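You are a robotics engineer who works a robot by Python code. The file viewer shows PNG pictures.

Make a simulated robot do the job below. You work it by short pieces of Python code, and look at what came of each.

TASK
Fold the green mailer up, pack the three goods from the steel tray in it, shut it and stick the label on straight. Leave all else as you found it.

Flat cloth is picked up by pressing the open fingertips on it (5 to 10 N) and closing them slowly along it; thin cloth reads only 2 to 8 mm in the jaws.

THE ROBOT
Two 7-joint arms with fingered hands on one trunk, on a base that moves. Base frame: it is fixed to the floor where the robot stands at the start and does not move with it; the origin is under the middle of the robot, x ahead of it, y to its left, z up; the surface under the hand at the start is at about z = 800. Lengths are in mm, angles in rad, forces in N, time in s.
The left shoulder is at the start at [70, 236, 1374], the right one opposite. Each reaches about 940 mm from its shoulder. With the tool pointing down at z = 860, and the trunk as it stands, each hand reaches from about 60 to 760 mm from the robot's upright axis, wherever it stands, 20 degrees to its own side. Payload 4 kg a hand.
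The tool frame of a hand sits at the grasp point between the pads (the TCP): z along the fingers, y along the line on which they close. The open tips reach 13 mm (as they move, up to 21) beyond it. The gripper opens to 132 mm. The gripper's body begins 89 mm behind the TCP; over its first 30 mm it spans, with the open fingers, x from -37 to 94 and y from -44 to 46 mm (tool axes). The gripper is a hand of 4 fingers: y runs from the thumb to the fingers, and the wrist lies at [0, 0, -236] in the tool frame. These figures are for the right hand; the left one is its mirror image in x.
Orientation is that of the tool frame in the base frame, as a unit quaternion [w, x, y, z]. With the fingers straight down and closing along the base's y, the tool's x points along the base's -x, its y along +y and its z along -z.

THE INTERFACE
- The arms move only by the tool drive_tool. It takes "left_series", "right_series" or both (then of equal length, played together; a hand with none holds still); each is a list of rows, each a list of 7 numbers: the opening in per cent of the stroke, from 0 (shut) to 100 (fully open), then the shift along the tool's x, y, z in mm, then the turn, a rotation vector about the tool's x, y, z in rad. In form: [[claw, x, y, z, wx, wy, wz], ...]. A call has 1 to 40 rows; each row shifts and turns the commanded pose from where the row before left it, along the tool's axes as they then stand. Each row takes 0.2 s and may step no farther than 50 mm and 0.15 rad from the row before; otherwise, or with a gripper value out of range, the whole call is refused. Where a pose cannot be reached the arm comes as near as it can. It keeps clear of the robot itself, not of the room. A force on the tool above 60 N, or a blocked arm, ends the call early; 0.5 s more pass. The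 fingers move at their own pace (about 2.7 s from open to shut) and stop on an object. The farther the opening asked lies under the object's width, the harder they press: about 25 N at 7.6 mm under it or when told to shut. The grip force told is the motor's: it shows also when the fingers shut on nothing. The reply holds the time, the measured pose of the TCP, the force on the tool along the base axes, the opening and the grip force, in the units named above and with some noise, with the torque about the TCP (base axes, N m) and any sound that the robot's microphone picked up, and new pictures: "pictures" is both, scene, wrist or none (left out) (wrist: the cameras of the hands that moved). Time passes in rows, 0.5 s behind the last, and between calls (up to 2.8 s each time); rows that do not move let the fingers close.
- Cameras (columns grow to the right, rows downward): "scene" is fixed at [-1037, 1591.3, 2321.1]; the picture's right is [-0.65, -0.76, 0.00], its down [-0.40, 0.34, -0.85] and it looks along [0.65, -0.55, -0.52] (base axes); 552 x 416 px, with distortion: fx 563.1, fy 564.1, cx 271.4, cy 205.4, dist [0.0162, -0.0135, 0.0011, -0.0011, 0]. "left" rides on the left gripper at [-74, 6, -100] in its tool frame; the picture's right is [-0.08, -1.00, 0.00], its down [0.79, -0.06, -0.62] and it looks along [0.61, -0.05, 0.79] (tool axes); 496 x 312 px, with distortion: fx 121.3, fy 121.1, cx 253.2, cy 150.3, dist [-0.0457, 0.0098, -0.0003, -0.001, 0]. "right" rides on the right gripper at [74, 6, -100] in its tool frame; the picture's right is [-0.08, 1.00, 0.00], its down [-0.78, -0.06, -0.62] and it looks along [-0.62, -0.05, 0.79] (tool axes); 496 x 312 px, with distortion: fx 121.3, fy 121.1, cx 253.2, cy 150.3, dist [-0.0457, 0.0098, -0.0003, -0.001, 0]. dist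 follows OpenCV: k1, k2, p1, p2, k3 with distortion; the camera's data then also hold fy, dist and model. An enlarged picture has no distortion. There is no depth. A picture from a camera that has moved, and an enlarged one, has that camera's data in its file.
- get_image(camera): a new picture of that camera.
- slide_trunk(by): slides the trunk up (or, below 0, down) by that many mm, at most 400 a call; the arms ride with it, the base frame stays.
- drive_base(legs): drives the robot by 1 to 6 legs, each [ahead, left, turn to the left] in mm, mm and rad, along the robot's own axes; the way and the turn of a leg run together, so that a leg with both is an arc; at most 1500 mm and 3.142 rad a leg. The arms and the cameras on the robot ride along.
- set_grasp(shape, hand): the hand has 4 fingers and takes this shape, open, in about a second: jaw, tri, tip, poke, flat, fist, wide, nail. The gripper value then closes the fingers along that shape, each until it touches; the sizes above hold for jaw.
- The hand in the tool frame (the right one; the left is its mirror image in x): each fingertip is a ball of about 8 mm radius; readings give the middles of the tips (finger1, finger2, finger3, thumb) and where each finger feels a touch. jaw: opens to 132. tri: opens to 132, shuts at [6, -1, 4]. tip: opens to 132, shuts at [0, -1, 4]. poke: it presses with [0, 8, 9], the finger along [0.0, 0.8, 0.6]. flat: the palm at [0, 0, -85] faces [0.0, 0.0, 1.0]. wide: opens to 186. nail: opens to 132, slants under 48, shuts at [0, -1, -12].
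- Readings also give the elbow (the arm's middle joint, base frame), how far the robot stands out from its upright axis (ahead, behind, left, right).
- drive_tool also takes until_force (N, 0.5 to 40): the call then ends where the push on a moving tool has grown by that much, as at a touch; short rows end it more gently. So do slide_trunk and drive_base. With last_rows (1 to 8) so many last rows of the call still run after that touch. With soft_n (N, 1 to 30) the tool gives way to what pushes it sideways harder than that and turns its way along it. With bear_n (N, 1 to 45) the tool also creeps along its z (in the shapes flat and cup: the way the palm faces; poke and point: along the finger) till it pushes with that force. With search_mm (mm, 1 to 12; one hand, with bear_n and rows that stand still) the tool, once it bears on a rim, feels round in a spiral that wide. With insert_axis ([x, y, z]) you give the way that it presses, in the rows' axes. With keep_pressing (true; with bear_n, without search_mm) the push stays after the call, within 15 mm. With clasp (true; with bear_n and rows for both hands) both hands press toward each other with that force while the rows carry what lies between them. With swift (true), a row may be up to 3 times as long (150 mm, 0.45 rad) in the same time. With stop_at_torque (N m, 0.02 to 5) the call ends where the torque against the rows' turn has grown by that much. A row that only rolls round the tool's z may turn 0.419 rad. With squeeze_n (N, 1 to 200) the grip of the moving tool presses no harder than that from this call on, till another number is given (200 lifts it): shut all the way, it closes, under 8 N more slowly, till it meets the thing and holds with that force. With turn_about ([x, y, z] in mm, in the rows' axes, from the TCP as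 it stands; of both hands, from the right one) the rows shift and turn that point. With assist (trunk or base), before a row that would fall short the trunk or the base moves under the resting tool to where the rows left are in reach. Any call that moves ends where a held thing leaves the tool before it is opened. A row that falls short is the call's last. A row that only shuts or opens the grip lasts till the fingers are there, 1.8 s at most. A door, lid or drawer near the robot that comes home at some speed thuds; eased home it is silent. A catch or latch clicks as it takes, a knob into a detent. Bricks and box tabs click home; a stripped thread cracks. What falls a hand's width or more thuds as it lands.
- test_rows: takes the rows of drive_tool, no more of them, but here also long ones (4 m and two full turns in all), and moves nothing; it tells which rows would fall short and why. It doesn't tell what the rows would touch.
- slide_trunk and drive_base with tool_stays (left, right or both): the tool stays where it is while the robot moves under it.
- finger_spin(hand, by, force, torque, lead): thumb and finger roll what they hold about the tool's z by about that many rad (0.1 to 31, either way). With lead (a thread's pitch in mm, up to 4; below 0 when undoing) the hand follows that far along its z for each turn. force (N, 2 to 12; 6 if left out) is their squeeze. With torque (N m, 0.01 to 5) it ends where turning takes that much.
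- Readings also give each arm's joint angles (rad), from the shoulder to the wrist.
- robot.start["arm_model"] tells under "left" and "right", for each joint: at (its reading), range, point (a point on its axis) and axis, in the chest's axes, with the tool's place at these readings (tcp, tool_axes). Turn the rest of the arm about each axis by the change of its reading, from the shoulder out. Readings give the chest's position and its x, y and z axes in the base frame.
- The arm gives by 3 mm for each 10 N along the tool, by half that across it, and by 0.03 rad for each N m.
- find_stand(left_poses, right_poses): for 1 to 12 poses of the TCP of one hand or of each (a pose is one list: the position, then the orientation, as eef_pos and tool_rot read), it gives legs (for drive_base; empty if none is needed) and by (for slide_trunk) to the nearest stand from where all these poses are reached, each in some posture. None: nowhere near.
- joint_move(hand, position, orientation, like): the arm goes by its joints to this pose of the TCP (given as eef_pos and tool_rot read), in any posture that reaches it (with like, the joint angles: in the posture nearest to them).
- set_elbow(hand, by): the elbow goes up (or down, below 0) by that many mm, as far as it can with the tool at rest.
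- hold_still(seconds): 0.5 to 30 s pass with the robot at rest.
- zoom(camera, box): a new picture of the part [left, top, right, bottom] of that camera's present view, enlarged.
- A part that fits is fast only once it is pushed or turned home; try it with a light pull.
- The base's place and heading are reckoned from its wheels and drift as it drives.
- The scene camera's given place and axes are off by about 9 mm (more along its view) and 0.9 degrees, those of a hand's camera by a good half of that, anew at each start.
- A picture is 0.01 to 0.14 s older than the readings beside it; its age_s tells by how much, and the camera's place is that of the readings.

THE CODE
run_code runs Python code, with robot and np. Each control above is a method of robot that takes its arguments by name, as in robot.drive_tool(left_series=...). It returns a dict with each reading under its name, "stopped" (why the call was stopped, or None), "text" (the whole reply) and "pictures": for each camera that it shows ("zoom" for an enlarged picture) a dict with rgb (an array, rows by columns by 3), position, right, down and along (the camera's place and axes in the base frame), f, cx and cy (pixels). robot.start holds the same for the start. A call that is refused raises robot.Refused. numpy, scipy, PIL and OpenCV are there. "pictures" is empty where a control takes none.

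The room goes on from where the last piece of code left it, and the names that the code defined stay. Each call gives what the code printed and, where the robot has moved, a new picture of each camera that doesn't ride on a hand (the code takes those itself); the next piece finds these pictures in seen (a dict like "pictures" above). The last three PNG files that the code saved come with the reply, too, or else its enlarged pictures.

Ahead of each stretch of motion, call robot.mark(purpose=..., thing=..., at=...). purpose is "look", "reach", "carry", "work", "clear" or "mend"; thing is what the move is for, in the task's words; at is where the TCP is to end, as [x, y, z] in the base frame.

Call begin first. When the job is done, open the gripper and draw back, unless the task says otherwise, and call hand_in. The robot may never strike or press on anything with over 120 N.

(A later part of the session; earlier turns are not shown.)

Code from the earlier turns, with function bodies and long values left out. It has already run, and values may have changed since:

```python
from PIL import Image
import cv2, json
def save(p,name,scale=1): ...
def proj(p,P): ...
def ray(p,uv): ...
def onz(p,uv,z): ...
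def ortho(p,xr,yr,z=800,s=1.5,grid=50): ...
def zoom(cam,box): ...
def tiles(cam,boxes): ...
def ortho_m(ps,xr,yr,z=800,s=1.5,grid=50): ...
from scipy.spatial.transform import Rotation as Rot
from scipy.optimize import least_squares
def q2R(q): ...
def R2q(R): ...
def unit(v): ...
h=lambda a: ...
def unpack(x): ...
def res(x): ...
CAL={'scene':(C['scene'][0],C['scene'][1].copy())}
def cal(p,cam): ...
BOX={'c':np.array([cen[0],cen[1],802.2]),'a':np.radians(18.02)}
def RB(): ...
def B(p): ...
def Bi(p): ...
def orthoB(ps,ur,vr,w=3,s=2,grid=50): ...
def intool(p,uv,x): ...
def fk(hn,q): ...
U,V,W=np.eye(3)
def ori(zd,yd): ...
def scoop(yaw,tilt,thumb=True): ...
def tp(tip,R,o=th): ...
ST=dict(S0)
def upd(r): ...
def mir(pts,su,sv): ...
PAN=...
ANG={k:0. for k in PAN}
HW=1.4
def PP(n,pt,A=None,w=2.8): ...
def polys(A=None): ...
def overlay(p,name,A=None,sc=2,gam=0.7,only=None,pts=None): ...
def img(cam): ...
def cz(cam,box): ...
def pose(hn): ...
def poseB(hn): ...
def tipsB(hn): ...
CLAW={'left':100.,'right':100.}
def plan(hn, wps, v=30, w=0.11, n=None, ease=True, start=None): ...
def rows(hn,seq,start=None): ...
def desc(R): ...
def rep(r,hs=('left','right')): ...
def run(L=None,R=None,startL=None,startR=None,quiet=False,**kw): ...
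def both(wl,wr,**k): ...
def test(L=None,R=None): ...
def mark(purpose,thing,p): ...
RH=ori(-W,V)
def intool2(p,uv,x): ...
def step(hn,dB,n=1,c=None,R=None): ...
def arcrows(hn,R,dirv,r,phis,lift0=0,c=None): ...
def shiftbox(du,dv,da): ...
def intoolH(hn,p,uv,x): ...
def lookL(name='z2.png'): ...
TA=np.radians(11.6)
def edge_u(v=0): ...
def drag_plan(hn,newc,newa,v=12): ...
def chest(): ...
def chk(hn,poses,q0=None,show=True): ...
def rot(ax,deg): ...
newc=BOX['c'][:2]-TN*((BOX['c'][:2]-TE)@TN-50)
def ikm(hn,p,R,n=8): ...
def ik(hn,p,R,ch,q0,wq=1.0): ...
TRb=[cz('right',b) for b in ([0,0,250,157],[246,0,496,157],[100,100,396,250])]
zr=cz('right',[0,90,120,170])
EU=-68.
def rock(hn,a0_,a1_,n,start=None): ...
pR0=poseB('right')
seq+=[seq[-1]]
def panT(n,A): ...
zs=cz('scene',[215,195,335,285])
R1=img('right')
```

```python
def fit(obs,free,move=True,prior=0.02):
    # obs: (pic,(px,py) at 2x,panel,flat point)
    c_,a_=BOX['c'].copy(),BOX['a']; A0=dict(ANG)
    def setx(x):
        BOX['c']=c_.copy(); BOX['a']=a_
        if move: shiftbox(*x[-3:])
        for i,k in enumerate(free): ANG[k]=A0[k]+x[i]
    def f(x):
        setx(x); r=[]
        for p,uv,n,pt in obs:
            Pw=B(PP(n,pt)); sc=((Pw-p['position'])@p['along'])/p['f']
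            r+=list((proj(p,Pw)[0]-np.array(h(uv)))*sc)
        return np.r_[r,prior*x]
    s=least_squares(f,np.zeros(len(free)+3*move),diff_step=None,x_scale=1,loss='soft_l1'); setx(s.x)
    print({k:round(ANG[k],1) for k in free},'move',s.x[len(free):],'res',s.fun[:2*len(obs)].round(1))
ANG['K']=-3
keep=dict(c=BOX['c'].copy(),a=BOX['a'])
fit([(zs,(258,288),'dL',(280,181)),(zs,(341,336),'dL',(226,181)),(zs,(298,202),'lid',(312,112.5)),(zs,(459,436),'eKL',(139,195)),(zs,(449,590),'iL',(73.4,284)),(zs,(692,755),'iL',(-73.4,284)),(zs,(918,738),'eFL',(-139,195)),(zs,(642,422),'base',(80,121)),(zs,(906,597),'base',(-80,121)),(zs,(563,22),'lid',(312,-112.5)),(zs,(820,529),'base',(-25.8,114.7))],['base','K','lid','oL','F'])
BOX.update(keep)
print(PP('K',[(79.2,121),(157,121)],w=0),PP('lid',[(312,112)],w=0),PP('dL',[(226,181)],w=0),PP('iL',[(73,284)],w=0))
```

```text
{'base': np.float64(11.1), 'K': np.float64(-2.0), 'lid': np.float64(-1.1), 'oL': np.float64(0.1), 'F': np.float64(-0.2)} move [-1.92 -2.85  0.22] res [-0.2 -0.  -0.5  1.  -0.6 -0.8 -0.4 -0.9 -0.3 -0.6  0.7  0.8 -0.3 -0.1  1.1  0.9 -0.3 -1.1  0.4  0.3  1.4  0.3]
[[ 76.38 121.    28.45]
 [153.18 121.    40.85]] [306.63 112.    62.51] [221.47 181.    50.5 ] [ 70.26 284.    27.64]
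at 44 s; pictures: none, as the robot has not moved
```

```python
CAL['scene']=(CAL['scene'][0],CAL['scene'][1]+RB()@np.array([1.5,2.5,0]))
def two(a,b,l1,l2,sgn):
    d=b-a; L=min(np.linalg.norm(d),l1+l2-.01); e=d/np.linalg.norm(d); x=(L*L+l1*l1-l2*l2)/(2*L); return a+e*x+sgn*np.array([e[1],-e[0]])*np.sqrt(max(0,l1*l1-x*x))
def thumbtip(c): return np.array([0,-(9.5+.66*c),3.7])
def fingtip(c,x=0): return np.array([x,8+.66*c,5.])
def hand(hn,c):
    S=[]; sx=1 if hn=='right' else -1
    def chain(name,x,pts,rs):
        for i in range(len(pts)-1):
            for t in (0,.33,.66): S.append((name+str(i) if (i or t) else name+'tip',[x,*(pts[i]+(pts[i+1]-pts[i])*t)],rs[i]+(rs[i+1]-rs[i])*t+(1.5 if i and t==0 else 0)))
    t=fingtip(c)[1:]; a=np.radians(np.interp(c,[0,50,100],[38,22,-15])); dip=t+26*np.array([np.sin(a),-np.cos(a)]); m=np.array([24,-95.])
    for x in (-23,0,23): chain('f',x,[t,dip,two(m,dip,50,33,1),m],[8.5,9.5,10.5,11])
    t=thumbtip(c)[1:]; a=np.radians(np.interp(c,[0,50,100],[32,9,-15])); dip=t+25*np.array([-np.sin(a),-np.cos(a)]); m=np.array([-28,-95.])
    chain('t',0,[t,dip,two(m,dip,50,33,-1),m],[9.5,10.5,11.5,12])
    for x in (-18,18):
        for y in (-22,22):
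            for z in (-111,-130): S.append(('palm',[x,y,z],22))
    S+=[('cam',[sx*78,6,-108],19),('cam',[sx*55,6,-118],10),('cam',[sx*65,6,-145],10),('wr',[0,0,-165],34),('wr',[0,0,-190],34),('wr',[0,0,-236],44)]
    return [s[0] for s in S],np.array([s[1] for s in S],float),np.array([s[2] for s in S],float)
def handW(hn,p,R,c):
    n,P_,r=hand(hn,c); return n,p+P_@R.T,r
def pdist(n,Pw,A):
    R,t=panT(n,A); q=(Pw-t)@R; poly=np.array(PAN[n][2],np.float32)
    d=np.array([max(0,-cv2.pointPolygonTest(poly,(float(a),float(b)),True)) for a,b in q[:,:2]]); return np.hypot(d,np.maximum(0,np.abs(q[:,2]-1.4)-1.4))
def clear(hn,p,R,c,A=None,other=None,lim=8,tag=''):
    A=A or ANG; n,Pw,r=handW(hn,p,R,c); out={}
    def add(k,d):
        for i in np.argsort(d):
            if d[i]<lim: out.setdefault((k,n[i]),round(float(d[i]),1))
    for k in PAN: add(k,pdist(k,Pw,A)-r)
    add('table',np.hypot(np.maximum(0,Pw[:,2]),np.maximum(0,EU-Pw[:,0]))+np.minimum(0,Pw[:,2])*(Pw[:,0]>EU)-r)
    if other is not None:
        n2,P2,r2=handW('left' if hn=='right' else 'right',*other); add('other',(np.linalg.norm(Pw[:,None]-P2[None],axis=2)-r2[None]).min(1)-r-12)
    print(tag,hn,np.round(p),' '.join('%s/%s:%s'%(a,b,d) for (a,b),d in out.items()))
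def AA(**k): a=dict(ANG); a.update(k); return a
# right hand leaning toward the robot, on finger1 and thumb
def twopoint(pf,lean):
    f=fingtip(100,23)+[0,0,0]; t=thumbtip(100)+[0,0,1]; ax=RH@(f-t); ax[2]=0
    R=Rot.from_rotvec(-unit(ax)*np.radians(lean)).as_matrix()@RH; return np.array(pf,float)-R@f,R
pRh,RRh=twopoint((0,20,10.3),35); print(pRh,desc(RRh),pRh+RRh@thumbtip(100)); chk('right',[(pRh,RRh)])
Rsc=scoop(-82,65); cL=50
def Lback(ph,rad=138,v=146):
    tip=np.array([79.2,v,1.4])+rot(-V,ph)@np.array([rad,0,-10.5]); return tp(tip,rot(-V,ph*0.3)@Rsc@rot(W,ph*0.5),thumbtip(cL))
ps=[tp((215,205,26),Rsc,thumbtip(cL)),tp((215,146,26),Rsc,thumbtip(cL))]
for p in ps: clear('left',*p,cL)
for ph in (20,45,70,95,110,120):
    A=AA(base=0,K=ph,lid=0); ps.append(Lback(ph)); clear('left',*ps[-1],cL,A,(pRh,RRh,100),tag=ph); clear('right',pRh,RRh,100,A)
chk('left',ps,np.array([.4,.5,-.3,1.2,-1.1,-.6,0]))
```

```text
[ 18.11 -54.75  20.98] z[ 0.57  0.09 -0.82] y[-0.03  1.    0.09] [  22.26 -129.61   11.36]
   [ 18. -55.  21.] 0.0 [ 0.2   0.54 -1.32  1.93  0.55 -1.13 -0.8 ] elbow [-281. -381.  268.] wrist [-116.  -75.  214.]
 left [217. 191.  66.] 
 left [217. 132.  66.] dL/t1:4.1
20 left [203. 131.  77.] dL/t1:-10.3 dL/t0:-5.9 dL/ttip:-0.4
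 right [ 18. -55.  21.] base/ftip:-1.0 base/ttip:1.0 base/f0:5.3 base/t0:6.2 oR/ttip:-0.9 oR/t0:5.4 table/ftip:1.8 table/ttip:1.9
45 left [162. 131. 124.] dL/t1:-10.0 dL/t0:-5.7 dL/ttip:-0.4
 right [ 18. -55.  21.] base/ftip:-1.0 base/ttip:1.0 base/f0:5.3 base/t0:6.2 oR/ttip:-0.9 oR/t0:5.4 table/ftip:1.8 table/ttip:1.9
70 left [103. 131. 150.] dL/t1:-8.9 dL/t0:-4.9 dL/ttip:-0.4
 right [ 18. -55.  21.] base/ftip:-1.0 base/ttip:1.0 base/f0:5.3 base/t0:6.2 oR/ttip:-0.9 oR/t0:5.4 table/ftip:1.8 table/ttip:1.9
95 left [ 38. 133. 150.] dL/t1:-6.5 dL/t0:-3.4 dL/ttip:-0.4 dL/t2:7.9
 right [ 18. -55.  21.] base/ftip:-1.0 base/ttip:1.0 base/f0:5.3 base/t0:6.2 oR/ttip:-0.9 oR/t0:5.4 table/ftip:1.8 table/ttip:1.9
110 left [  1. 134. 136.] dL/t1:-4.9 dL/t0:-2.4 dL/ttip:-0.4
 right [ 18. -55.  21.] base/ftip:-1.0 base/ttip:1.0 base/f0:5.3 base/t0:6.2 oR/ttip:-0.9 oR/t0:5.4 table/ftip:1.8 table/ttip:1.9
120 left [-22. 135. 122.] dL/t1:-3.7 dL/t0:-1.6 dL/ttip:-0.4
 right [ 18. -55.  21.] base/ftip:-1.0 base/ttip:1.0 base/f0:5.3 base/t0:6.2 oR/ttip:-0.9 oR/t0:5.4 table/ftip:1.8 table/ttip:1.9
   [217. 191.  66.] 0.0 [ 0.78  0.69 -1.12  0.76 -0.95  0.82  0.12] elbow [-67. 424. 381.] wrist [187. 402. 166.]
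   [217. 132.  66.] 0.0 [ 0.74  0.68 -1.12  0.94 -0.79  0.7   0.29] elbow [-74. 422. 370.] wrist [187. 343. 166.]
   [203. 131.  77.] 0.0 [ 0.66  0.78 -1.1   1.14 -0.65  0.64  0.14] elbow [-101.  452.  372.] wrist [163. 343. 174.]
   [162. 131. 124.] 0.0 [ 0.52  0.97 -1.04  1.52 -0.46  0.52 -0.03] elbow [-149.  505.  394.] wrist [109. 342. 214.]
   [103. 131. 150.] 0.0 [ 0.37  1.14 -1.04  1.79 -0.24  0.43 -0.29] elbow [-192.  541.  422.] wrist [ 40. 343. 233.]
   [ 38. 133. 150.] 0.0 [ 0.21  1.24 -1.09  1.95 -0.01  0.39 -0.66] elbow [-224.  560.  442.] wrist [-35. 345. 223.]
   [  1. 134. 136.] 0.0 [ 0.11  1.26 -1.14  1.98  0.11  0.4  -0.93] elbow [-239.  563.  442.] wrist [-78. 346. 204.]
   [-22. 135. 122.] 0.0 [ 0.05  1.24 -1.17  1.96  0.18  0.43 -1.11] elbow [-247.  562.  436.] wrist [-105.  347.  185.]
at 44 s; pictures: none, as the robot has not moved
```

```python
wl=[((150,215,135),scoop(-60,48),70),(*tp((215,212,30),Rsc,thumbtip(cL)),cL),(*tp((215,150,29),Rsc,thumbtip(cL)),cL)]
Ls=plan('left',wl,v=28)
for s_ in Ls: clear('left',*s_,other=(*poseB('right'),100),lim=10)
test(Ls)
```

```text
left [ 51. 194. 108.] 
 left [ 60. 198. 116.] 
 left [ 74. 204. 123.] 
 left [ 88. 208. 128.] 
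 left [101. 211. 132.] 
 left [115. 213. 134.] 
 left [128. 214. 135.] 
 left [142. 215. 135.] 
 left [156. 215. 134.] 
 left [173. 213. 122.] 
 left [191. 211. 104.] 
 left [206. 206.  85.] 
 left [216. 201.  72.] 
 left [217. 191.  70.] 
 left [217. 166.  69.] 
 left [217. 145.  69.] dL/t1:2.8 dL/t0:5.4
 left [217. 136.  69.] dL/t1:1.1 dL/t0:5.4
TEST: left hand would fall short: row 7, 8, 9, 10, 11, 12, 13, 14, 15, 16 (row 7: the arm would meet the robot's body; short by 10.0 mm and 0.07 rad; another posture of the arm reaches the last pose; with assist the robot looks for a place from which the rows are in reach)
left fingertips at the last pose, as now bent (base frame): [[637.0, 213.0, 937.0], [659.0, 221.0, 937.0], [681.0, 229.0, 937.0], [637.0, 282.0, 802.0]]
at 44 s; pictures: scene
```

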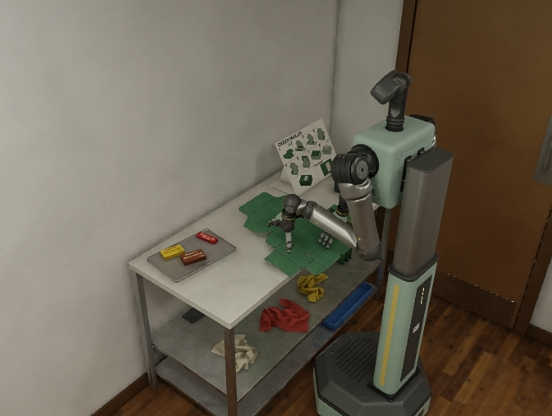

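```python
def tst(L=None,R=None):
    a={}
    if L is not None: a['left_series']=rows('left',L if len(L)<=40 else L[::-1][::2][::-1])
    if R is not None: a['right_series']=rows('right',R if len(R)<=40 else R[::-1][::2][::-1])
    r=robot.test_rows(**a); return r['text'].split('\n')[0]
print([k for k in robot.test_rows(left_series=[[100,0,0,0,0,0,0]])])
for mid in ([((130,205,125),scoop(-25,55),80),((195,215,115),scoop(-55,65),60)],
            [((110,205,120),scoop(-35,55),80),((190,215,115),scoop(-60,65),60)],
            [((150,215,130),scoop(-40,62),70)]):
  for yaw in (-82,-70):
    Rq=scoop(yaw,65)
    wl=mid+[(*tp((215,212,30),Rq,thumbtip(cL)),cL),(*tp((215,150,29),Rq,thumbtip(cL)),cL)]
    print(yaw,tst(plan('left',wl,v=28)))
```

```text
['stopped', 'text', 'every row is in reach', 'left fingertips at the last pose, as now bent (base frame)', 'pictures']
-82 left hand would fall short: row 3, 4, 5, 6, 7, 8, 9, 10, 11, 12, 17, 18, 19, 20, 21 (row 3: the arm would meet the robot's body; short by 16.0 mm and 0.105 rad; another posture of the arm reaches the last pose; with assist the robot looks for a place from which the rows are in reach)
-70 left hand would fall short: row 3, 4, 5, 6, 7, 8, 9, 10, 11, 12, 14, 15, 16, 17, 18, 19 (row 3: the arm would meet the robot's body; short by 16.0 mm and 0.105 rad; another posture of the arm reaches the last pose; with assist the robot looks for a place from which the rows are in reach)
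-82 left hand would fall short: row 3, 4, 5, 6, 7, 8, 9, 10, 11, 17, 18, 19 (row 3: the arm would meet the robot's body; short by 10.0 mm and 0.105 rad; another posture of the arm reaches the last pose; with assist the robot looks for a place from which the rows are in reach)
-70 left hand would fall short: row 3, 4, 5, 6, 7, 8, 9, 10, 11, 12, 13, 14, 15, 16, 17, 18 (row 3: the arm would meet the robot's body; short by 10.0 mm and 0.087 rad; another posture of the arm reaches the last pose; with assist the robot looks for a place from which the rows are in reach)
-82 left hand would fall short: row 3, 4, 5, 6, 7, 8, 13, 14, 15, 16, 17, 18, 19 (row 3: the arm would meet the robot's body; short by 18.0 mm and 0.105 rad; another posture of the arm reaches the last pose; with assist the robot looks for a place from which the rows are in reach)
-70 left hand would fall short: row 3, 4, 5, 6, 7, 8, 10, 11, 12, 13, 14, 15, 16, 17 (row 3: the arm would meet the robot's body; short by 17.0 mm and 0.105 rad; another posture of the arm reaches the last pose; with assist the robot looks for a place from which the rows are in reach)
at 44 s; pictures: scene
```

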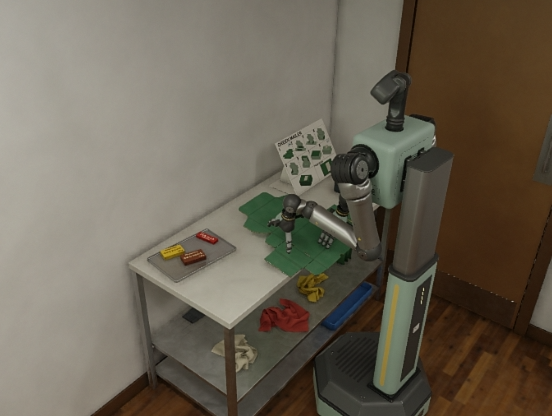

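```python
def fkB(hn,q):
    cp,cR=chest(); p,R,pts=fk(hn,q); return Bi(cp+cR@p),RB().T@cR@R,[Bi(cp+cR@a) for a in pts]
def jpath(hn,p,R,seed,c=100,other=None,lim=15):
    q1,e,_=ik(hn,B(p),RB()@R,chest(),np.array(seed,float)); q0=np.array(ST[hn+'_joint angles']); print('goal',q1,round(e,1))
    for t in np.linspace(0,1,9):
        a,b,pts=fkB(hn,q0+(q1-q0)*t); clear(hn,a,b,c,other=other,lim=lim,tag='el%s %s'%(pts[3].round(),desc(b)))
    return q1
def jmove(hn,p,R,q):
    r=upd(robot.joint_move(hand=hn,position=[float(a) for a in B(p)],orientation=[float(a) for a in R2q(RB()@R)],like=[float(a) for a in q])); rep(r,[hn]); return r
pg=(205,225,150); q1=jpath('left',np.array(pg,float),Rsc,[.78,.69,-1.12,.9,-.9,.6,.1],other=(*poseB('right'),100))
```

```text
goal [ 0.77  0.97 -1.1   1.18 -0.84  0.79  0.38] 0.0
el[-381.  196.  239.] z[ 0.34 -0.16 -0.93] y[ 0.84 -0.4   0.38] left [ 44. 191. 107.] 
el[-331.  237.  227.] z[ 0.6  -0.1  -0.79] y[ 0.63 -0.56  0.55] left [151. 159. 136.] 
el[-280.  277.  227.] z[ 0.78 -0.19 -0.6 ] y[ 0.34 -0.67  0.66] left [228. 103. 174.] 
el[-231.  317.  239.] z[ 0.83 -0.38 -0.42] y[ 0.03 -0.71  0.7 ] left [266.  40. 197.] 
el[-187.  357.  262.] z[ 0.74 -0.59 -0.32] y[-0.22 -0.67  0.71] left [271.  -3. 194.] 
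el[-150.  395.  295.] z[ 0.57 -0.76 -0.32] y[-0.36 -0.58  0.73] left [258.  -6. 169.] 
el[-124.  432.  335.] z[ 0.38 -0.85 -0.37] y[-0.34 -0.5   0.79] left [239.  38. 140.] lid/ttip:9.3 lid/t0:14.1
el[-109.  467.  380.] z[ 0.22 -0.88 -0.42] y[-0.2  -0.46  0.87] left [221. 121. 129.] dL/ttip:-2.7 dL/t0:2.4 dL/t1:11.3
el[-108.  499.  426.] z[ 0.13 -0.9  -0.42] y[ 0.06 -0.42  0.91] left [205. 225. 150.]
at 44 s; pictures: none, as the robot has not moved
```

```python
mark('reach','green mailer, under the back wall',tp((215,150,29),Rsc,thumbtip(cL))[0])
r=upd(robot.set_elbow(hand='left',by=100)); rep(r,['left']); print(Bi(ST['left_elbow']))
wl=[((150,215,135),scoop(-60,48),70),(*tp((215,212,30),Rsc,thumbtip(cL)),cL),(*tp((215,150,29),Rsc,thumbtip(cL)),cL)]
Ls=plan('left',wl,v=28); t=tst(Ls); print(t)
if 'every row' in t:
    r=run(Ls); print(tipsB('left'))
    L1=img('left'); overlay(L1,'o1.png')
    zs=cz('scene',[205,185,335,285]); overlay(zs,'z1.png',only=[])
```

```text
t 44.5 stopped None
  left [ 46.4 191.7 104.9] z[ 0.34 -0.16 -0.93] y[ 0.84 -0.4   0.38] F [-0.6  0.3 -0.3] T [-0.02 -0.03  0.  ] open 131.7 q [-0.33 -0.16  0.    2.25  0.39 -1.57 -0.83]
   left hand out of reach, approached as far as the arm can : row 1
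   right_still pressing with : 20
   right_touch : [[25.1, 78.2, 11.3], [0.3, 73.5, 12.7], None, [1.6, -78.1, 9.9]]
[-379.45  199.15  238.4 ]
left hand would fall short: row 7, 8, 9, 10, 11, 12, 13, 14, 15, 16, 17 (row 7: the arm would meet the robot's body; short by 10.0 mm and 0.07 rad; another posture of the arm reaches the last pose; with assist the robot looks for a place from which the rows are in reach)
at 44 s; pictures: scene
```

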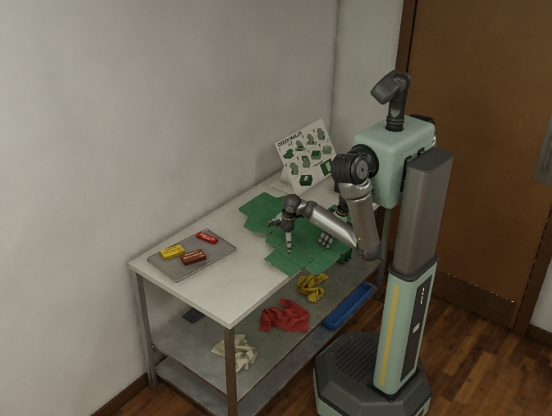

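```python
end=[(*tp((215,212,30),Rsc,thumbtip(cL)),cL),(*tp((215,150,29),Rsc,thumbtip(cL)),cL)]
for mid in ([((175,235,150),scoop(-8,45),85),((215,225,130),scoop(-50,62),60)],
            [((185,255,150),scoop(-15,42),85),((220,235,125),scoop(-55,62),60)],
            [((165,215,155),scoop(0,50),85),((215,215,135),scoop(-45,68),60)]):
    Ls=plan('left',mid+end,v=28); print(len(Ls),tst(Ls))
for pg,Rg in (((130,260,150),scoop(-45,42)),((170,250,170),scoop(-50,50))):
    q1=jpath('left',np.array(pg,float),Rg,[.3,.7,-.7,1.7,-.6,-.5,.3],other=(*poseB('right'),100))
```

```text
24 left hand would fall short: row 4, 5, 6, 7, 8, 9, 10, 11, 12, 13, 14, 15, 17, 18, 19, 20, 21, 22, 23, 24 (row 4: the arm would meet the robot's body; short by 29.0 mm and 0.087 rad; another posture of the arm reaches the last pose; with assist the robot looks for a place from which the rows are in reach)
24 left hand would fall short: row 5, 6, 7, 8, 9, 10, 11, 12, 13, 14, 15, 16, 18, 19, 20, 21, 22, 23, 24 (row 5: the arm would meet the robot's body; short by 24.0 mm and 0.052 rad; another posture of the arm reaches the last pose; with assist the robot looks for a place from which the rows are in reach)
26 left hand would fall short: row 4, 5, 6, 7, 8, 9, 10, 11, 12, 13, 14, 15, 16, 22, 23, 25, 26 (row 4: the arm would meet the robot's body; short by 23.0 mm and 0.105 rad; another posture of the arm reaches the last pose; with assist the robot looks for a place from which the rows are in reach)
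goal [-0.01  1.27 -0.44  2.04 -0.57 -0.2   1.09] 0.0
el[-381.  196.  239.] z[ 0.34 -0.16 -0.93] y[ 0.84 -0.4   0.38] left [ 44. 190. 107.] 
el[-363.  255.  232.] z[ 0.51 -0.03 -0.86] y[ 0.77 -0.43  0.47] left [101. 218. 128.] 
el[-343.  314.  235.] z[ 0.67  0.01 -0.75] y[ 0.66 -0.47  0.58] left [149. 228. 156.] 
el[-321.  370.  249.] z[ 0.78 -0.03 -0.63] y[ 0.52 -0.52  0.68] left [184. 222. 181.] 
el[-299.  423.  274.] z[ 0.83 -0.14 -0.54] y[ 0.4  -0.54  0.74] left [203. 208. 196.] 
el[-279.  471.  309.] z[ 0.81 -0.27 -0.52] y[ 0.31 -0.55  0.78] left [204. 197. 196.] 
el[-261.  512.  352.] z[ 0.74 -0.38 -0.55] y[ 0.31 -0.54  0.79] left [190. 198. 184.] 
el[-247.  545.  403.] z[ 0.62 -0.46 -0.64] y[ 0.38 -0.53  0.76] left [165. 219. 166.] 
el[-238.  569.  459.] z[ 0.47 -0.47 -0.74] y[ 0.53 -0.53  0.67] left [130. 260. 150.] 
goal [ 0.02  1.16 -0.35  1.9  -0.63 -0.03  0.94] 0.0
el[-381.  196.  239.] z[ 0.34 -0.16 -0.93] y[ 0.84 -0.4   0.38] left [ 44. 190. 107.] 
el[-362.  250.  232.] z[ 0.52 -0.03 -0.85] y[ 0.76 -0.44  0.48] left [105. 220. 125.] 
el[-341.  304.  233.] z[ 0.68  0.01 -0.73] y[ 0.64 -0.49  0.59] left [159. 231. 151.] 
el[-319.  357.  245.] z[ 0.8  -0.04 -0.6 ] y[ 0.49 -0.53  0.69] left [199. 226. 176.] 
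el[-297.  407.  265.] z[ 0.85 -0.15 -0.51] y[ 0.35 -0.56  0.75] left [223. 213. 193.] 
el[-276.  452.  294.] z[ 0.83 -0.3  -0.46] y[ 0.25 -0.55  0.8 ] left [230. 201. 198.] 
el[-258.  493.  332.] z[ 0.76 -0.44 -0.48] y[ 0.22 -0.53  0.82] left [221. 199. 192.] 
el[-244.  527.  376.] z[ 0.64 -0.54 -0.55] y[ 0.27 -0.51  0.82] left [200. 215. 180.] 
el[-234.  555.  426.] z[ 0.49 -0.59 -0.64] y[ 0.41 -0.49  0.77] left [170. 250. 170.]
at 44 s; pictures: scene
```

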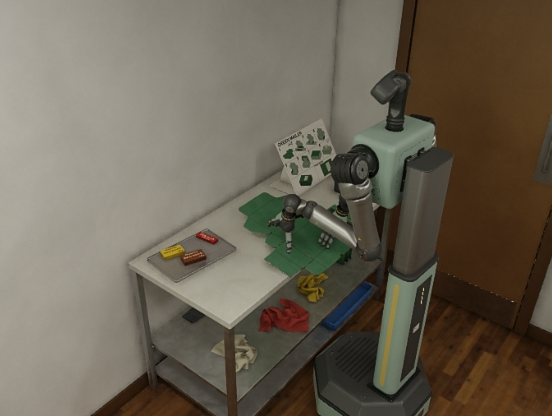

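```python
r=jmove('left',np.array([180,245,165.]),scoop(-55,52),[0.15,1.0,-0.55,1.8,-0.7,0.0,0.8])
Ls=plan('left',end,v=26); t=tst(Ls); print(t)
for s_ in Ls: clear('left',*s_,lim=10)
if 'every row' in t:
    r=run(Ls); print(tipsB('left'))
    L1=img('left'); overlay(L1,'o1.png')
    zs=cz('scene',[205,185,335,285]); overlay(zs,'z1.png',only=[])
```

```text
t 48.1 stopped None
  left [179.6 244.9 164.6] z[ 0.45 -0.65 -0.61] y[ 0.35 -0.5   0.79] F [ 0.7  0.1 -0.3] T [ 0.01 -0.   -0.02] open 131.7 q [ 0.09  1.14 -0.4   1.83 -0.65  0.07  0.85]
   right_still pressing with : 20
   right_touch : [[25.8, 78.6, 9.7], [-0.4, 73.7, 12.5], None, [1.7, -79.3, 10.3]]
every row is in reach
 left [182. 245. 158.] 
 left [188. 244. 143.] 
 left [196. 241. 124.] 
 left [202. 236. 108.] 
 left [208. 230.  94.] 
 left [212. 222.  83.] 
 left [215. 213.  75.] 
 left [217. 203.  71.] 
 left [217. 189.  70.] 
 left [217. 164.  69.] 
 left [217. 144.  69.] dL/t1:2.5 dL/t0:5.4
 left [217. 136.  69.] dL/t1:1.1 dL/t0:5.4
t 51.0 stopped None
  left [216.9 136.1  68.9] z[ 0.13 -0.9  -0.43] y[ 0.06 -0.42  0.91] F [0.6 0.5 0.3] T [-0.02  0.01  0.  ] open 66.1 q [ 0.67  0.66 -0.92  0.93 -0.96  0.6   0.16]
  right [-65.8 -63.9  14. ] z[ 0.24  0.01 -0.97] y[-0.    1.    0.01] F [ 0.8 -1.6 20.2] T [0.02 0.17 0.  ] open 130.7 q [-0.09  0.41 -0.84  2.04 -0.29 -1.49 -0.46]
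   right_still pressing with : 20
   right_touch : [[23.9, 77.2, 10.5], [-0.6, 73.8, 11.9], None, [2.4, -79.3, 9.9]]
   left joints allow a turn about the tool's z of : [4.538, -3.316]
[[196.45 110.52 104.73]
 [219.57 114.84 104.14]
 [242.89 117.71 103.62]
 [214.26 150.92  29.12]]
at 51 s; pictures: scene, o1.png, z1.png
```

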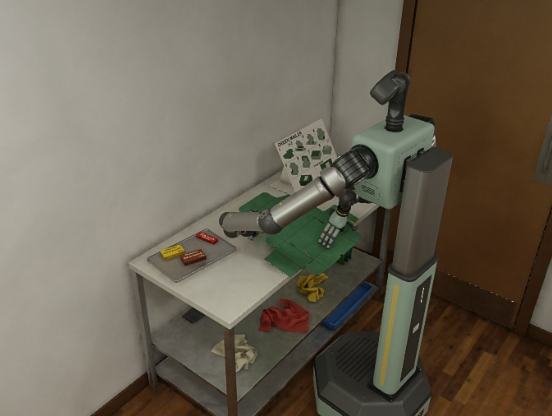

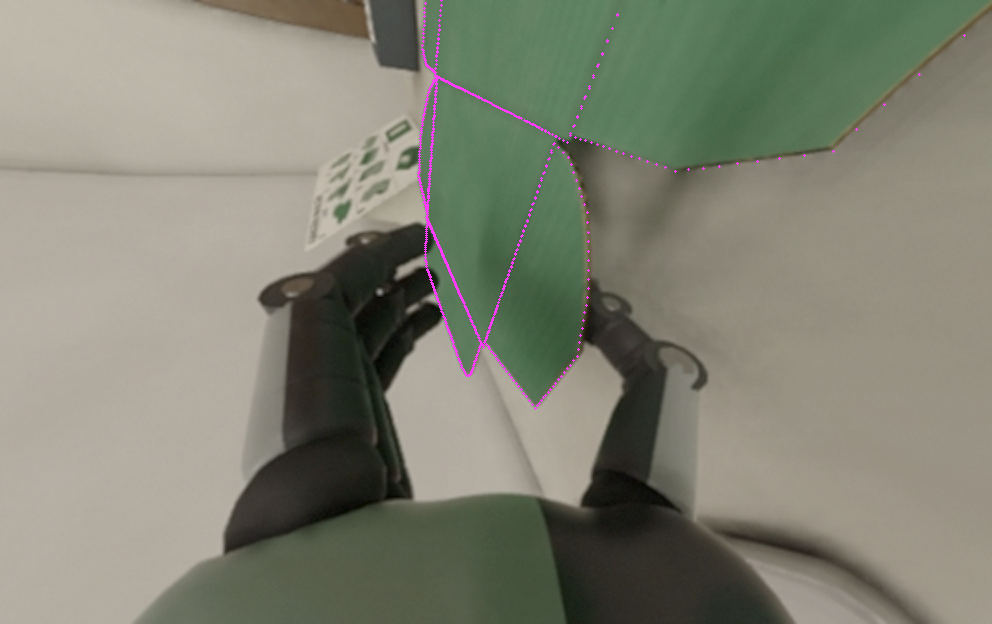

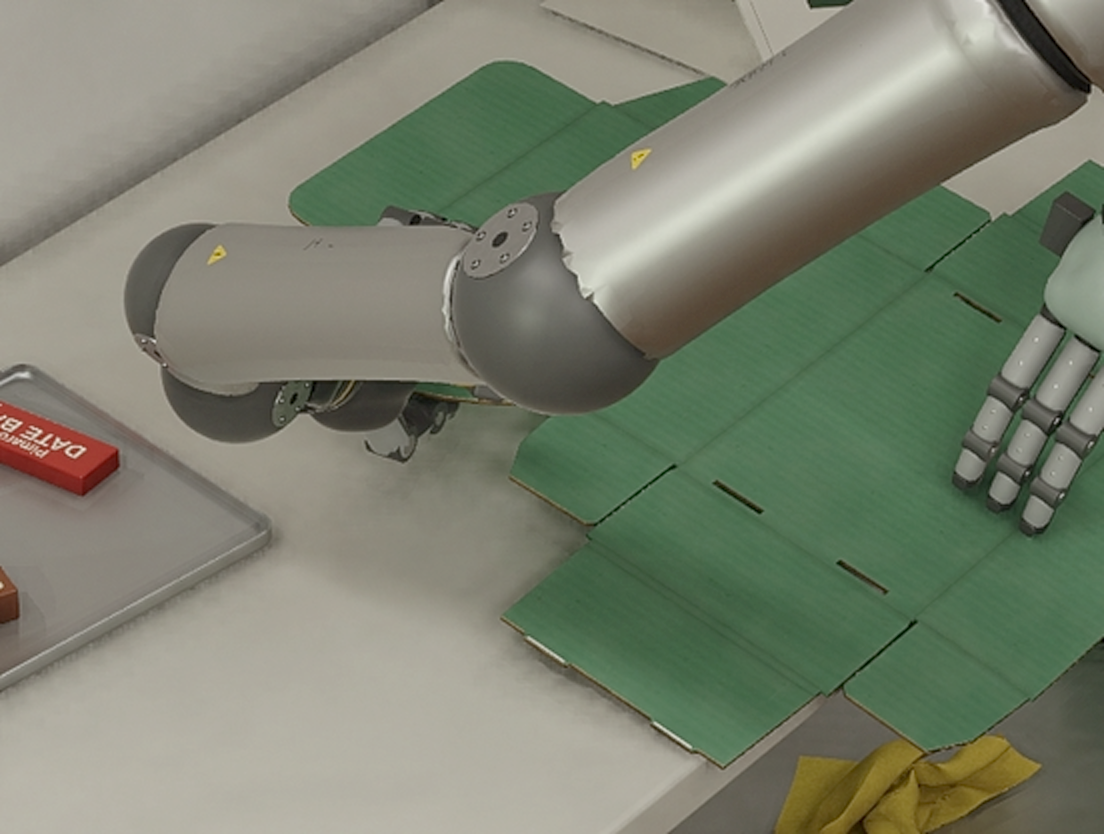

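```python
pR,RR=poseB('right'); stR=(pR+8*RR[:,2],RR)
Rs=plan('right',[((-66,-62,36),rot(-V,10)@RH,100),((-5,-56,43),RH,100),((0,-55,34),RH,100)],v=22,start=stR)
mark('work','green mailer, hold its floor down',[0,-55,15])
r=run(R=Rs,startR=stR)
Rs=plan('right',[((0,-55,16),RH,100)],v=5,ease=False); Rs+=[Rs[-1]]*3
r=run(R=Rs); 
r=upd(robot.drive_tool(right_series=step('right',[0,0,0],4),bear_n=30,keep_pressing=True)); rep(r)
ANG.update(base=0,K=15,lid=3,dL=5)
L1=img('left'); R1=img('right')
Image.fromarray(np.vstack([overlay(R1,None),overlay(L1,None)])).save('o1.png')
zs=cz('scene',[205,185,335,285]); overlay(zs,'z1.png')
```

```text
t 52.8 stopped None
  left [217.7 138.2  68.6] z[ 0.13 -0.9  -0.43] y[ 0.06 -0.42  0.91] F [-0.8  0.3 -1.3] T [-0.03  0.03 -0.02] open 66.3 q [ 0.67  0.66 -0.91  0.94 -0.96  0.6   0.16]
  right [ -0.7 -56.7  32.8] z[ 0.   -0.01 -1.  ] y[ 0.    1.   -0.01] F [-0.4  0.7 -0.4] T [-0.   -0.05 -0.01] open 131.8 q [-0.07 -0.04 -0.45  1.83 -0.32 -1.79 -0.9 ]
   left_touch : [None, None, None, [-1.6, -38.5, -20.7]]
   right joints allow a turn about the tool's z of : [4.887, -1.047]
t 54.2 stopped None
  left [216.3 137.4  68.5] z[ 0.13 -0.9  -0.42] y[ 0.06 -0.42  0.91] F [-0.2 -0.4 -2.6] T [-0.09 -0.01  0.05] open 66.3 q [ 0.67  0.66 -0.91  0.93 -0.96  0.6   0.16]
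  right [ -2.4 -54.2  17.4] z[ 0.  0. -1.] y[0.01 1.   0.  ] F [-0.2  0.   3.9] T [ 0.18 -0.09 -0.06] open 131.8 q [-0.07 -0.03 -0.44  1.79 -0.32 -1.75 -0.9 ]
   left_mean force : [-0.71, -0.4, -2.05]
   left_touch : [None, None, None, [-1.9, -38.0, -20.1]]
   right_mean force : [0.06, -0.84, 4.38]
   right_touch : [None, None, [-23.2, 74.0, 12.0], [-0.7, -76.2, 12.5]]
   right joints allow a turn about the tool's z of : [4.887, -1.222]
t 55.5 stopped None
  left [215.9 137.6  68.5] z[ 0.13 -0.9  -0.42] y[ 0.06 -0.42  0.91] F [ 0.7  0.4 -2. ] T [-0.03 -0.    0.  ] open 66.7 q [ 0.67  0.65 -0.92  0.92 -0.96  0.61  0.15]
  right [ -0.8 -52.2  12.7] z[ 0.    0.01 -1.  ] y[0.   1.   0.01] F [-3.4 -1.5 30. ] T [ 0.13  0.09 -0.04] open 131.7 q [-0.07 -0.03 -0.45  1.77 -0.33 -1.72 -0.9 ]
   left_mean force : [-0.22, -0.46, -2.12]
   left_touch : [None, None, None, [-1.7, -39.2, -17.4]]
   right_mean force : [-1.7, -1.92, 20.93]
   right_still pressing with : 30
   right_touch : [[23.5, 76.7, 11.6], [0.0, 75.3, 10.6], [-23.1, 75.5, 11.4], [-0.2, -76.0, 10.3]]
   right joints allow a turn about the tool's z of : [5.061, -1.745]
at 56 s; pictures: scene, o1.png, z1.png
```

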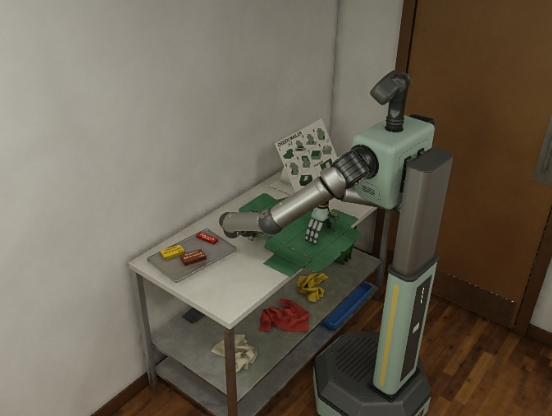

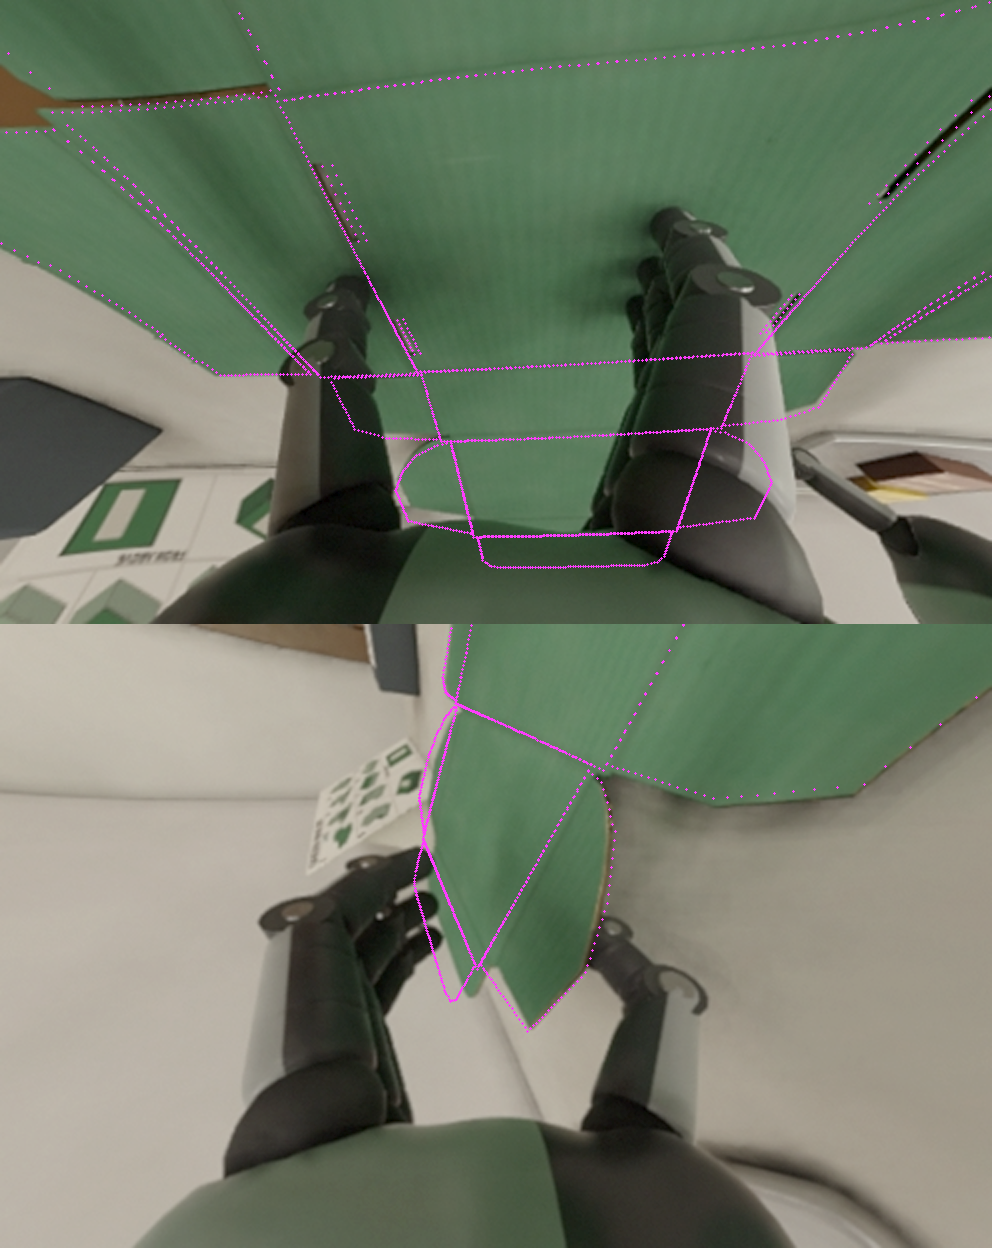

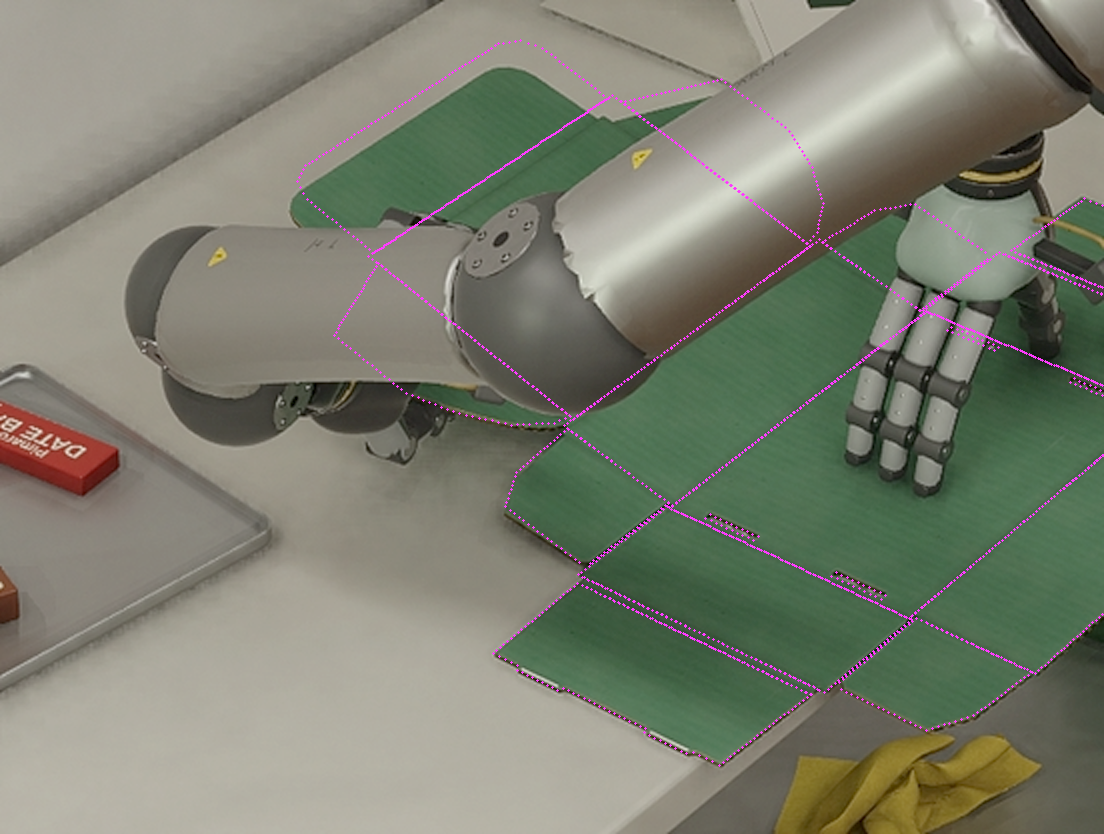

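```python
Ls=[(*Lback(ph,138,v),cL) for ph,v in ((19,148),(25,144),(33,141),(41,140),(49,140),(55,140))]; Ls+=[Ls[-1]]*2
print(tst(Ls))
mark('work','green mailer, back wall',Lback(95)[0])
r=run(Ls)
ANG.update(K=50,lid=3,dL=12)
L1=img('left'); R1=img('right')
Image.fromarray(np.vstack([overlay(R1,None),overlay(L1,None)])).save('o1.png')
zs=cz('scene',[205,165,345,285]); overlay(zs,'z1.png')
```

```text
every row is in reach
Traceback (most recent call last):
  File "code46", line 5, in <module>
    r=run(Ls)
  File "code14", line 48, in run
    r=upd(robot.drive_tool(**{k:v[i:i+m] for k,v in a.items()},**kw)); i+=m
          ~~~~~~~~~~~~~~~~^^^^^^^^^^^^^^^^^^^^^^^^^^^^^^^^^^^^^^^^^^
Refused: row 1 steps farther than a row can; nothing moved
at 56 s; pictures: scene
```

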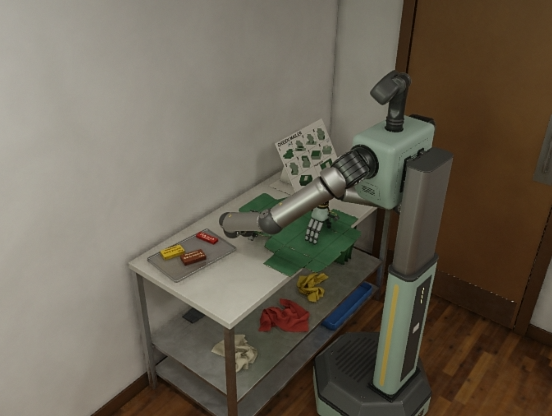

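```python
Ls=plan('left',[(*Lback(ph,138,v),cL) for ph,v in ((25,146),(35,142),(45,140),(55,140))],v=16,w=0.1); Ls+=[Ls[-1]]*2
r=run(Ls)
ANG.update(K=50,lid=3,dL=12)
L1=img('left'); R1=img('right')
Image.fromarray(np.vstack([overlay(R1,None),overlay(L1,None)])).save('o1.png')
zs=cz('scene',[205,165,345,285]); overlay(zs,'z1.png')
```

```text
t 58.6 stopped None
  left [140.6 124.9 139.7] z[ 0.24 -0.9  -0.37] y[-0.62 -0.44  0.65] F [ 0.9  2.4 -3.1] T [0.01 0.01 0.04] open 65.8 q [ 0.3   0.97 -0.76  1.66 -0.57  0.4  -0.21]
  right [ -0.4 -52.5  12.8] z[ 0.    0.01 -1.  ] y[0.01 1.   0.01] F [-4.3 -2.9 30.9] T [ 0.13  0.07 -0.05] open 131.6 q [-0.07 -0.03 -0.44  1.77 -0.33 -1.72 -0.9 ]
   left_mean force : [0.36, 2.5, -2.88]
   left_touch : [None, None, None, [0.8, -34.5, 6.4]]
   right_mean force : [-3.29, -3.51, 30.83]
   right_still pressing with : 30
   right_touch : [[24.2, 76.2, 11.1], [0.3, 77.6, 10.5], [-22.7, 75.0, 10.8], [-0.5, -77.9, 9.7]]
   left joints allow a turn about the tool's z of : [2.967, -3.665]
at 59 s; pictures: scene, o1.png, z1.png
```

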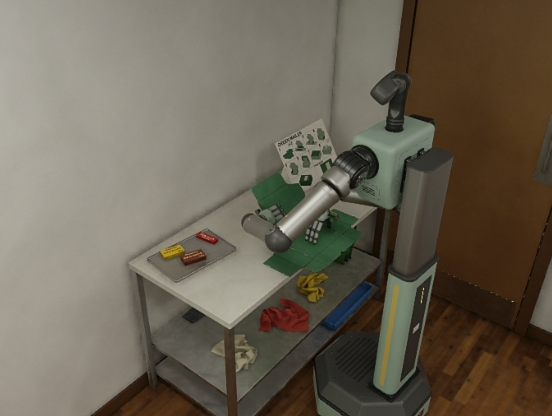

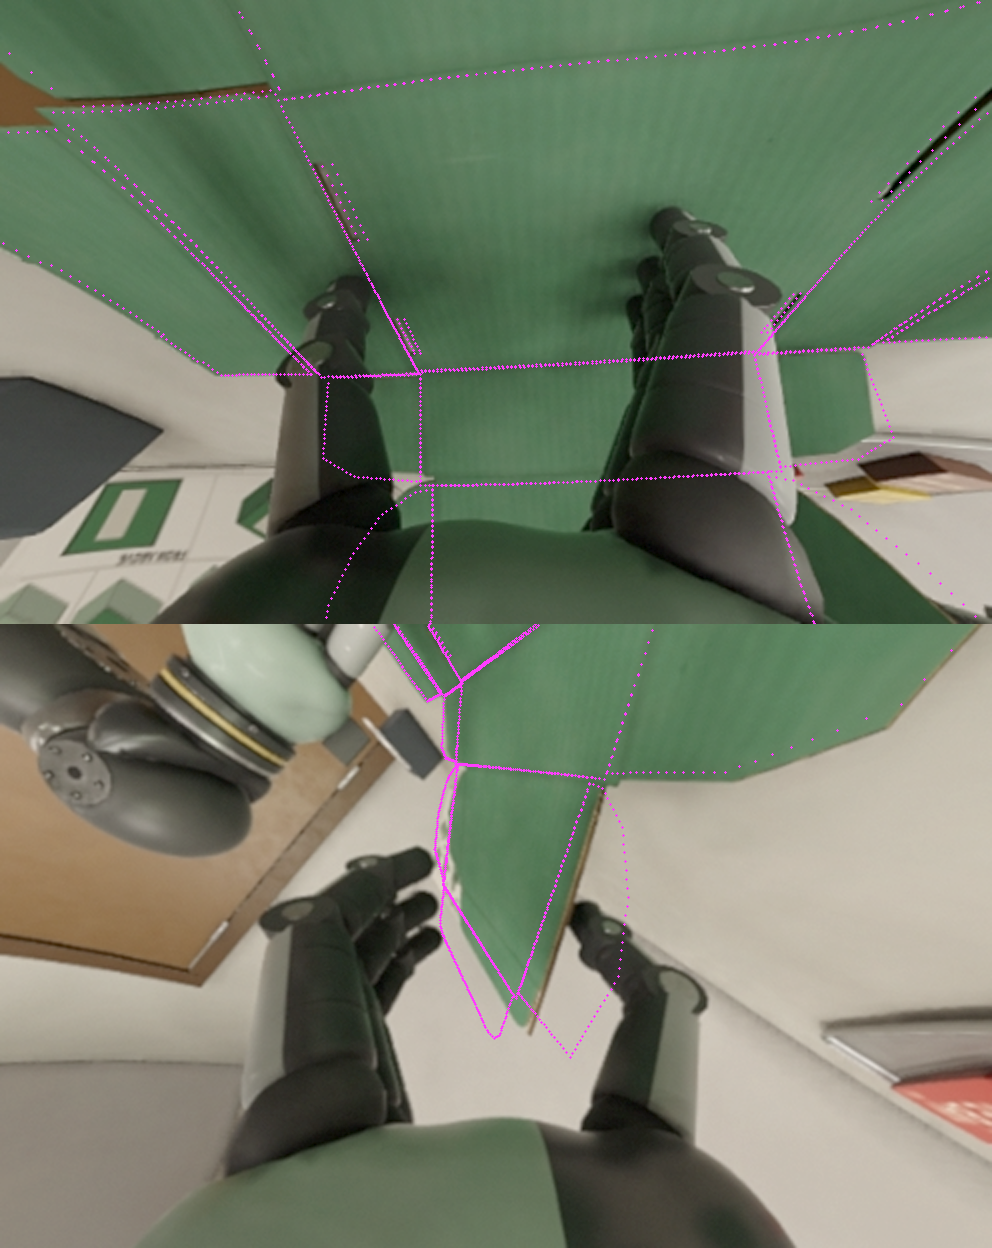

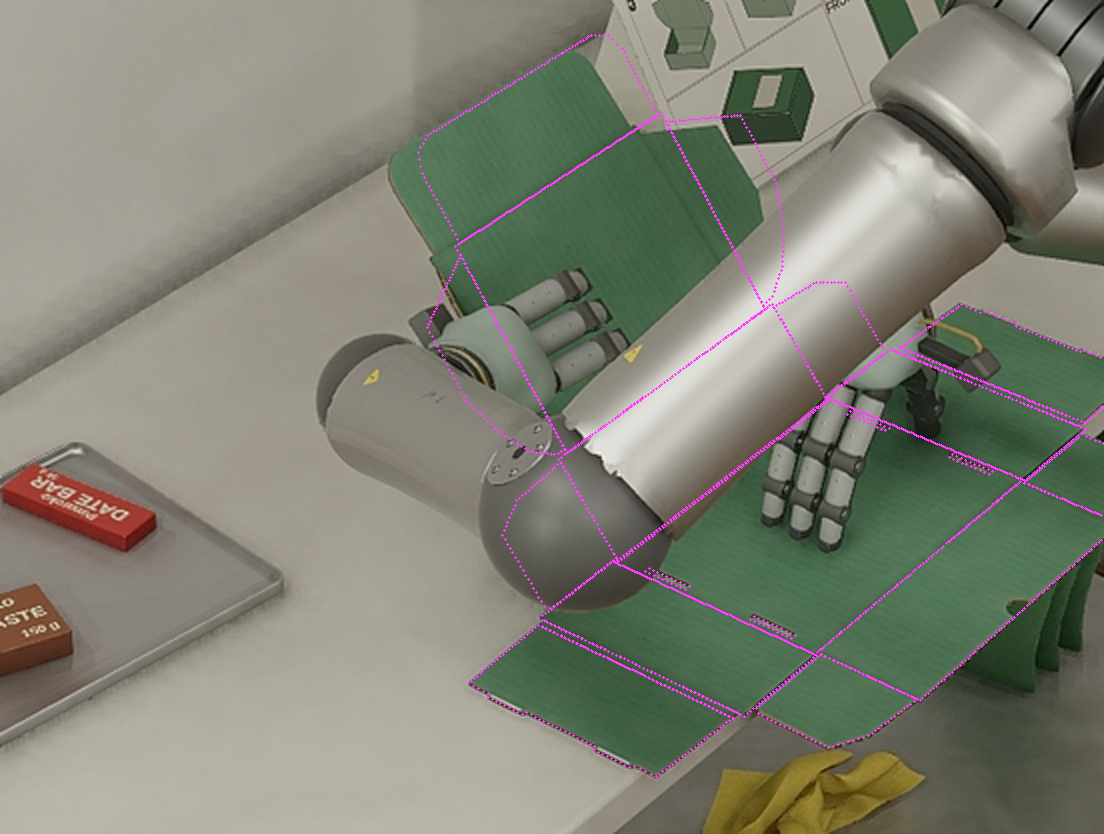

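```python
def Lback2(ph,v,rad=132,yaw=-86,roll=None):
    tip=np.array([79.2,v,1.4])+rot(-V,ph)@np.array([rad,0,-10.5]); return tp(tip,scoop(yaw,68)@rot(W,min(80,ph*0.85) if roll is None else roll),thumbtip(cL))
wl=[(*Lback2(48,108,yaw=-80),cL)]+[(*Lback2(ph,104),cL) for ph in (60,72,84,95)]
Ls=plan('left',wl,v=16,w=0.1); Ls+=[Ls[-1]]*2
t=tst(Ls); print(t)
for ph,w_ in zip((48,60,72,84,95),wl): clear('left',*w_,AA(K=ph,lid=1,dL=15),(*poseB('right'),100),tag=ph)
clear('right',*poseB('right'),100,AA(K=95,lid=3))
if 'every row' in t:
    r=run(Ls)
    ANG.update(K=93,lid=2,dL=20)
    L1=img('left'); R1=img('right')
    Image.fromarray(np.vstack([overlay(R1,None),overlay(L1,None)])).save('o1.png')
    zs=cz('scene',[225,155,365,285]); overlay(zs,'z1.png')
```

```text
every row is in reach
48 left [149.  95. 124.] lid/t0:-0.9 lid/ttip:0.5 dL/t2:-8.1 dL/t1:-2.6 dL/t0:-1.1 dL/ttip:1.7
60 left [122.  95. 137.] lid/t0:-0.5 lid/ttip:0.5 lid/t1:5.4 dL/t2:-8.8 dL/t1:-0.5 dL/t0:-0.4 dL/palm:2.7 dL/ttip:3.9
72 left [ 93.  97. 144.] lid/t0:0.0 lid/ttip:0.5 lid/t1:6.0 dL/t2:-3.4 dL/palm:-0.1 dL/t0:0.1 dL/t1:1.1 dL/ttip:3.9
84 left [ 63. 100. 146.] lid/ttip:0.5 lid/t0:0.7 lid/t1:6.9 dL/palm:-0.6 dL/t0:0.8 dL/t2:2.7 dL/t1:2.9 dL/ttip:3.9
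95 left [ 36. 102. 142.] lid/ttip:0.5 lid/t0:1.2 lid/t1:7.8 dL/t0:1.3 dL/palm:2.4 dL/ttip:3.9 dL/t1:4.5
 right [ -0. -52.  13.] base/ftip:-3.1 base/ttip:-2.2 base/t0:4.1 base/f0:4.9 tuck/wr:4.3 oR/ttip:-3.8 oR/t0:3.9 table/ttip:-1.0 table/ftip:-0.3 table/t0:6.7 table/f0:7.7
t 62.8 stopped None
  left [ 36.8  99.8 141.6] z[ 0.06 -0.93 -0.37] y[-0.98 -0.13  0.16] F [ 0.6  0.1 -0.4] T [ 0.01  0.02 -0.02] open 65.7 q [ 0.29  1.09 -0.93  1.85 -0.51  0.44 -0.86]
  right [ -0.4 -52.7  13.2] z[ 0.  0. -1.] y[0.01 1.   0.  ] F [-3.1 -2.8 31.2] T [ 0.04  0.   -0.03] open 131.7 q [-0.06 -0.03 -0.45  1.77 -0.32 -1.73 -0.89]
   left_mean force : [-0.08, -0.14, -0.04]
   right_mean force : [-2.48, -2.91, 30.68]
   right_still pressing with : 30
   right_touch : [[22.6, 75.8, 11.4], [0.3, 75.5, 10.7], [-23.4, 74.7, 10.5], [-0.8, -75.3, 11.1]]
   left joints allow a turn about the tool's z of : [2.269, -4.189]
at 63 s; pictures: scene, o1.png, z1.png
```

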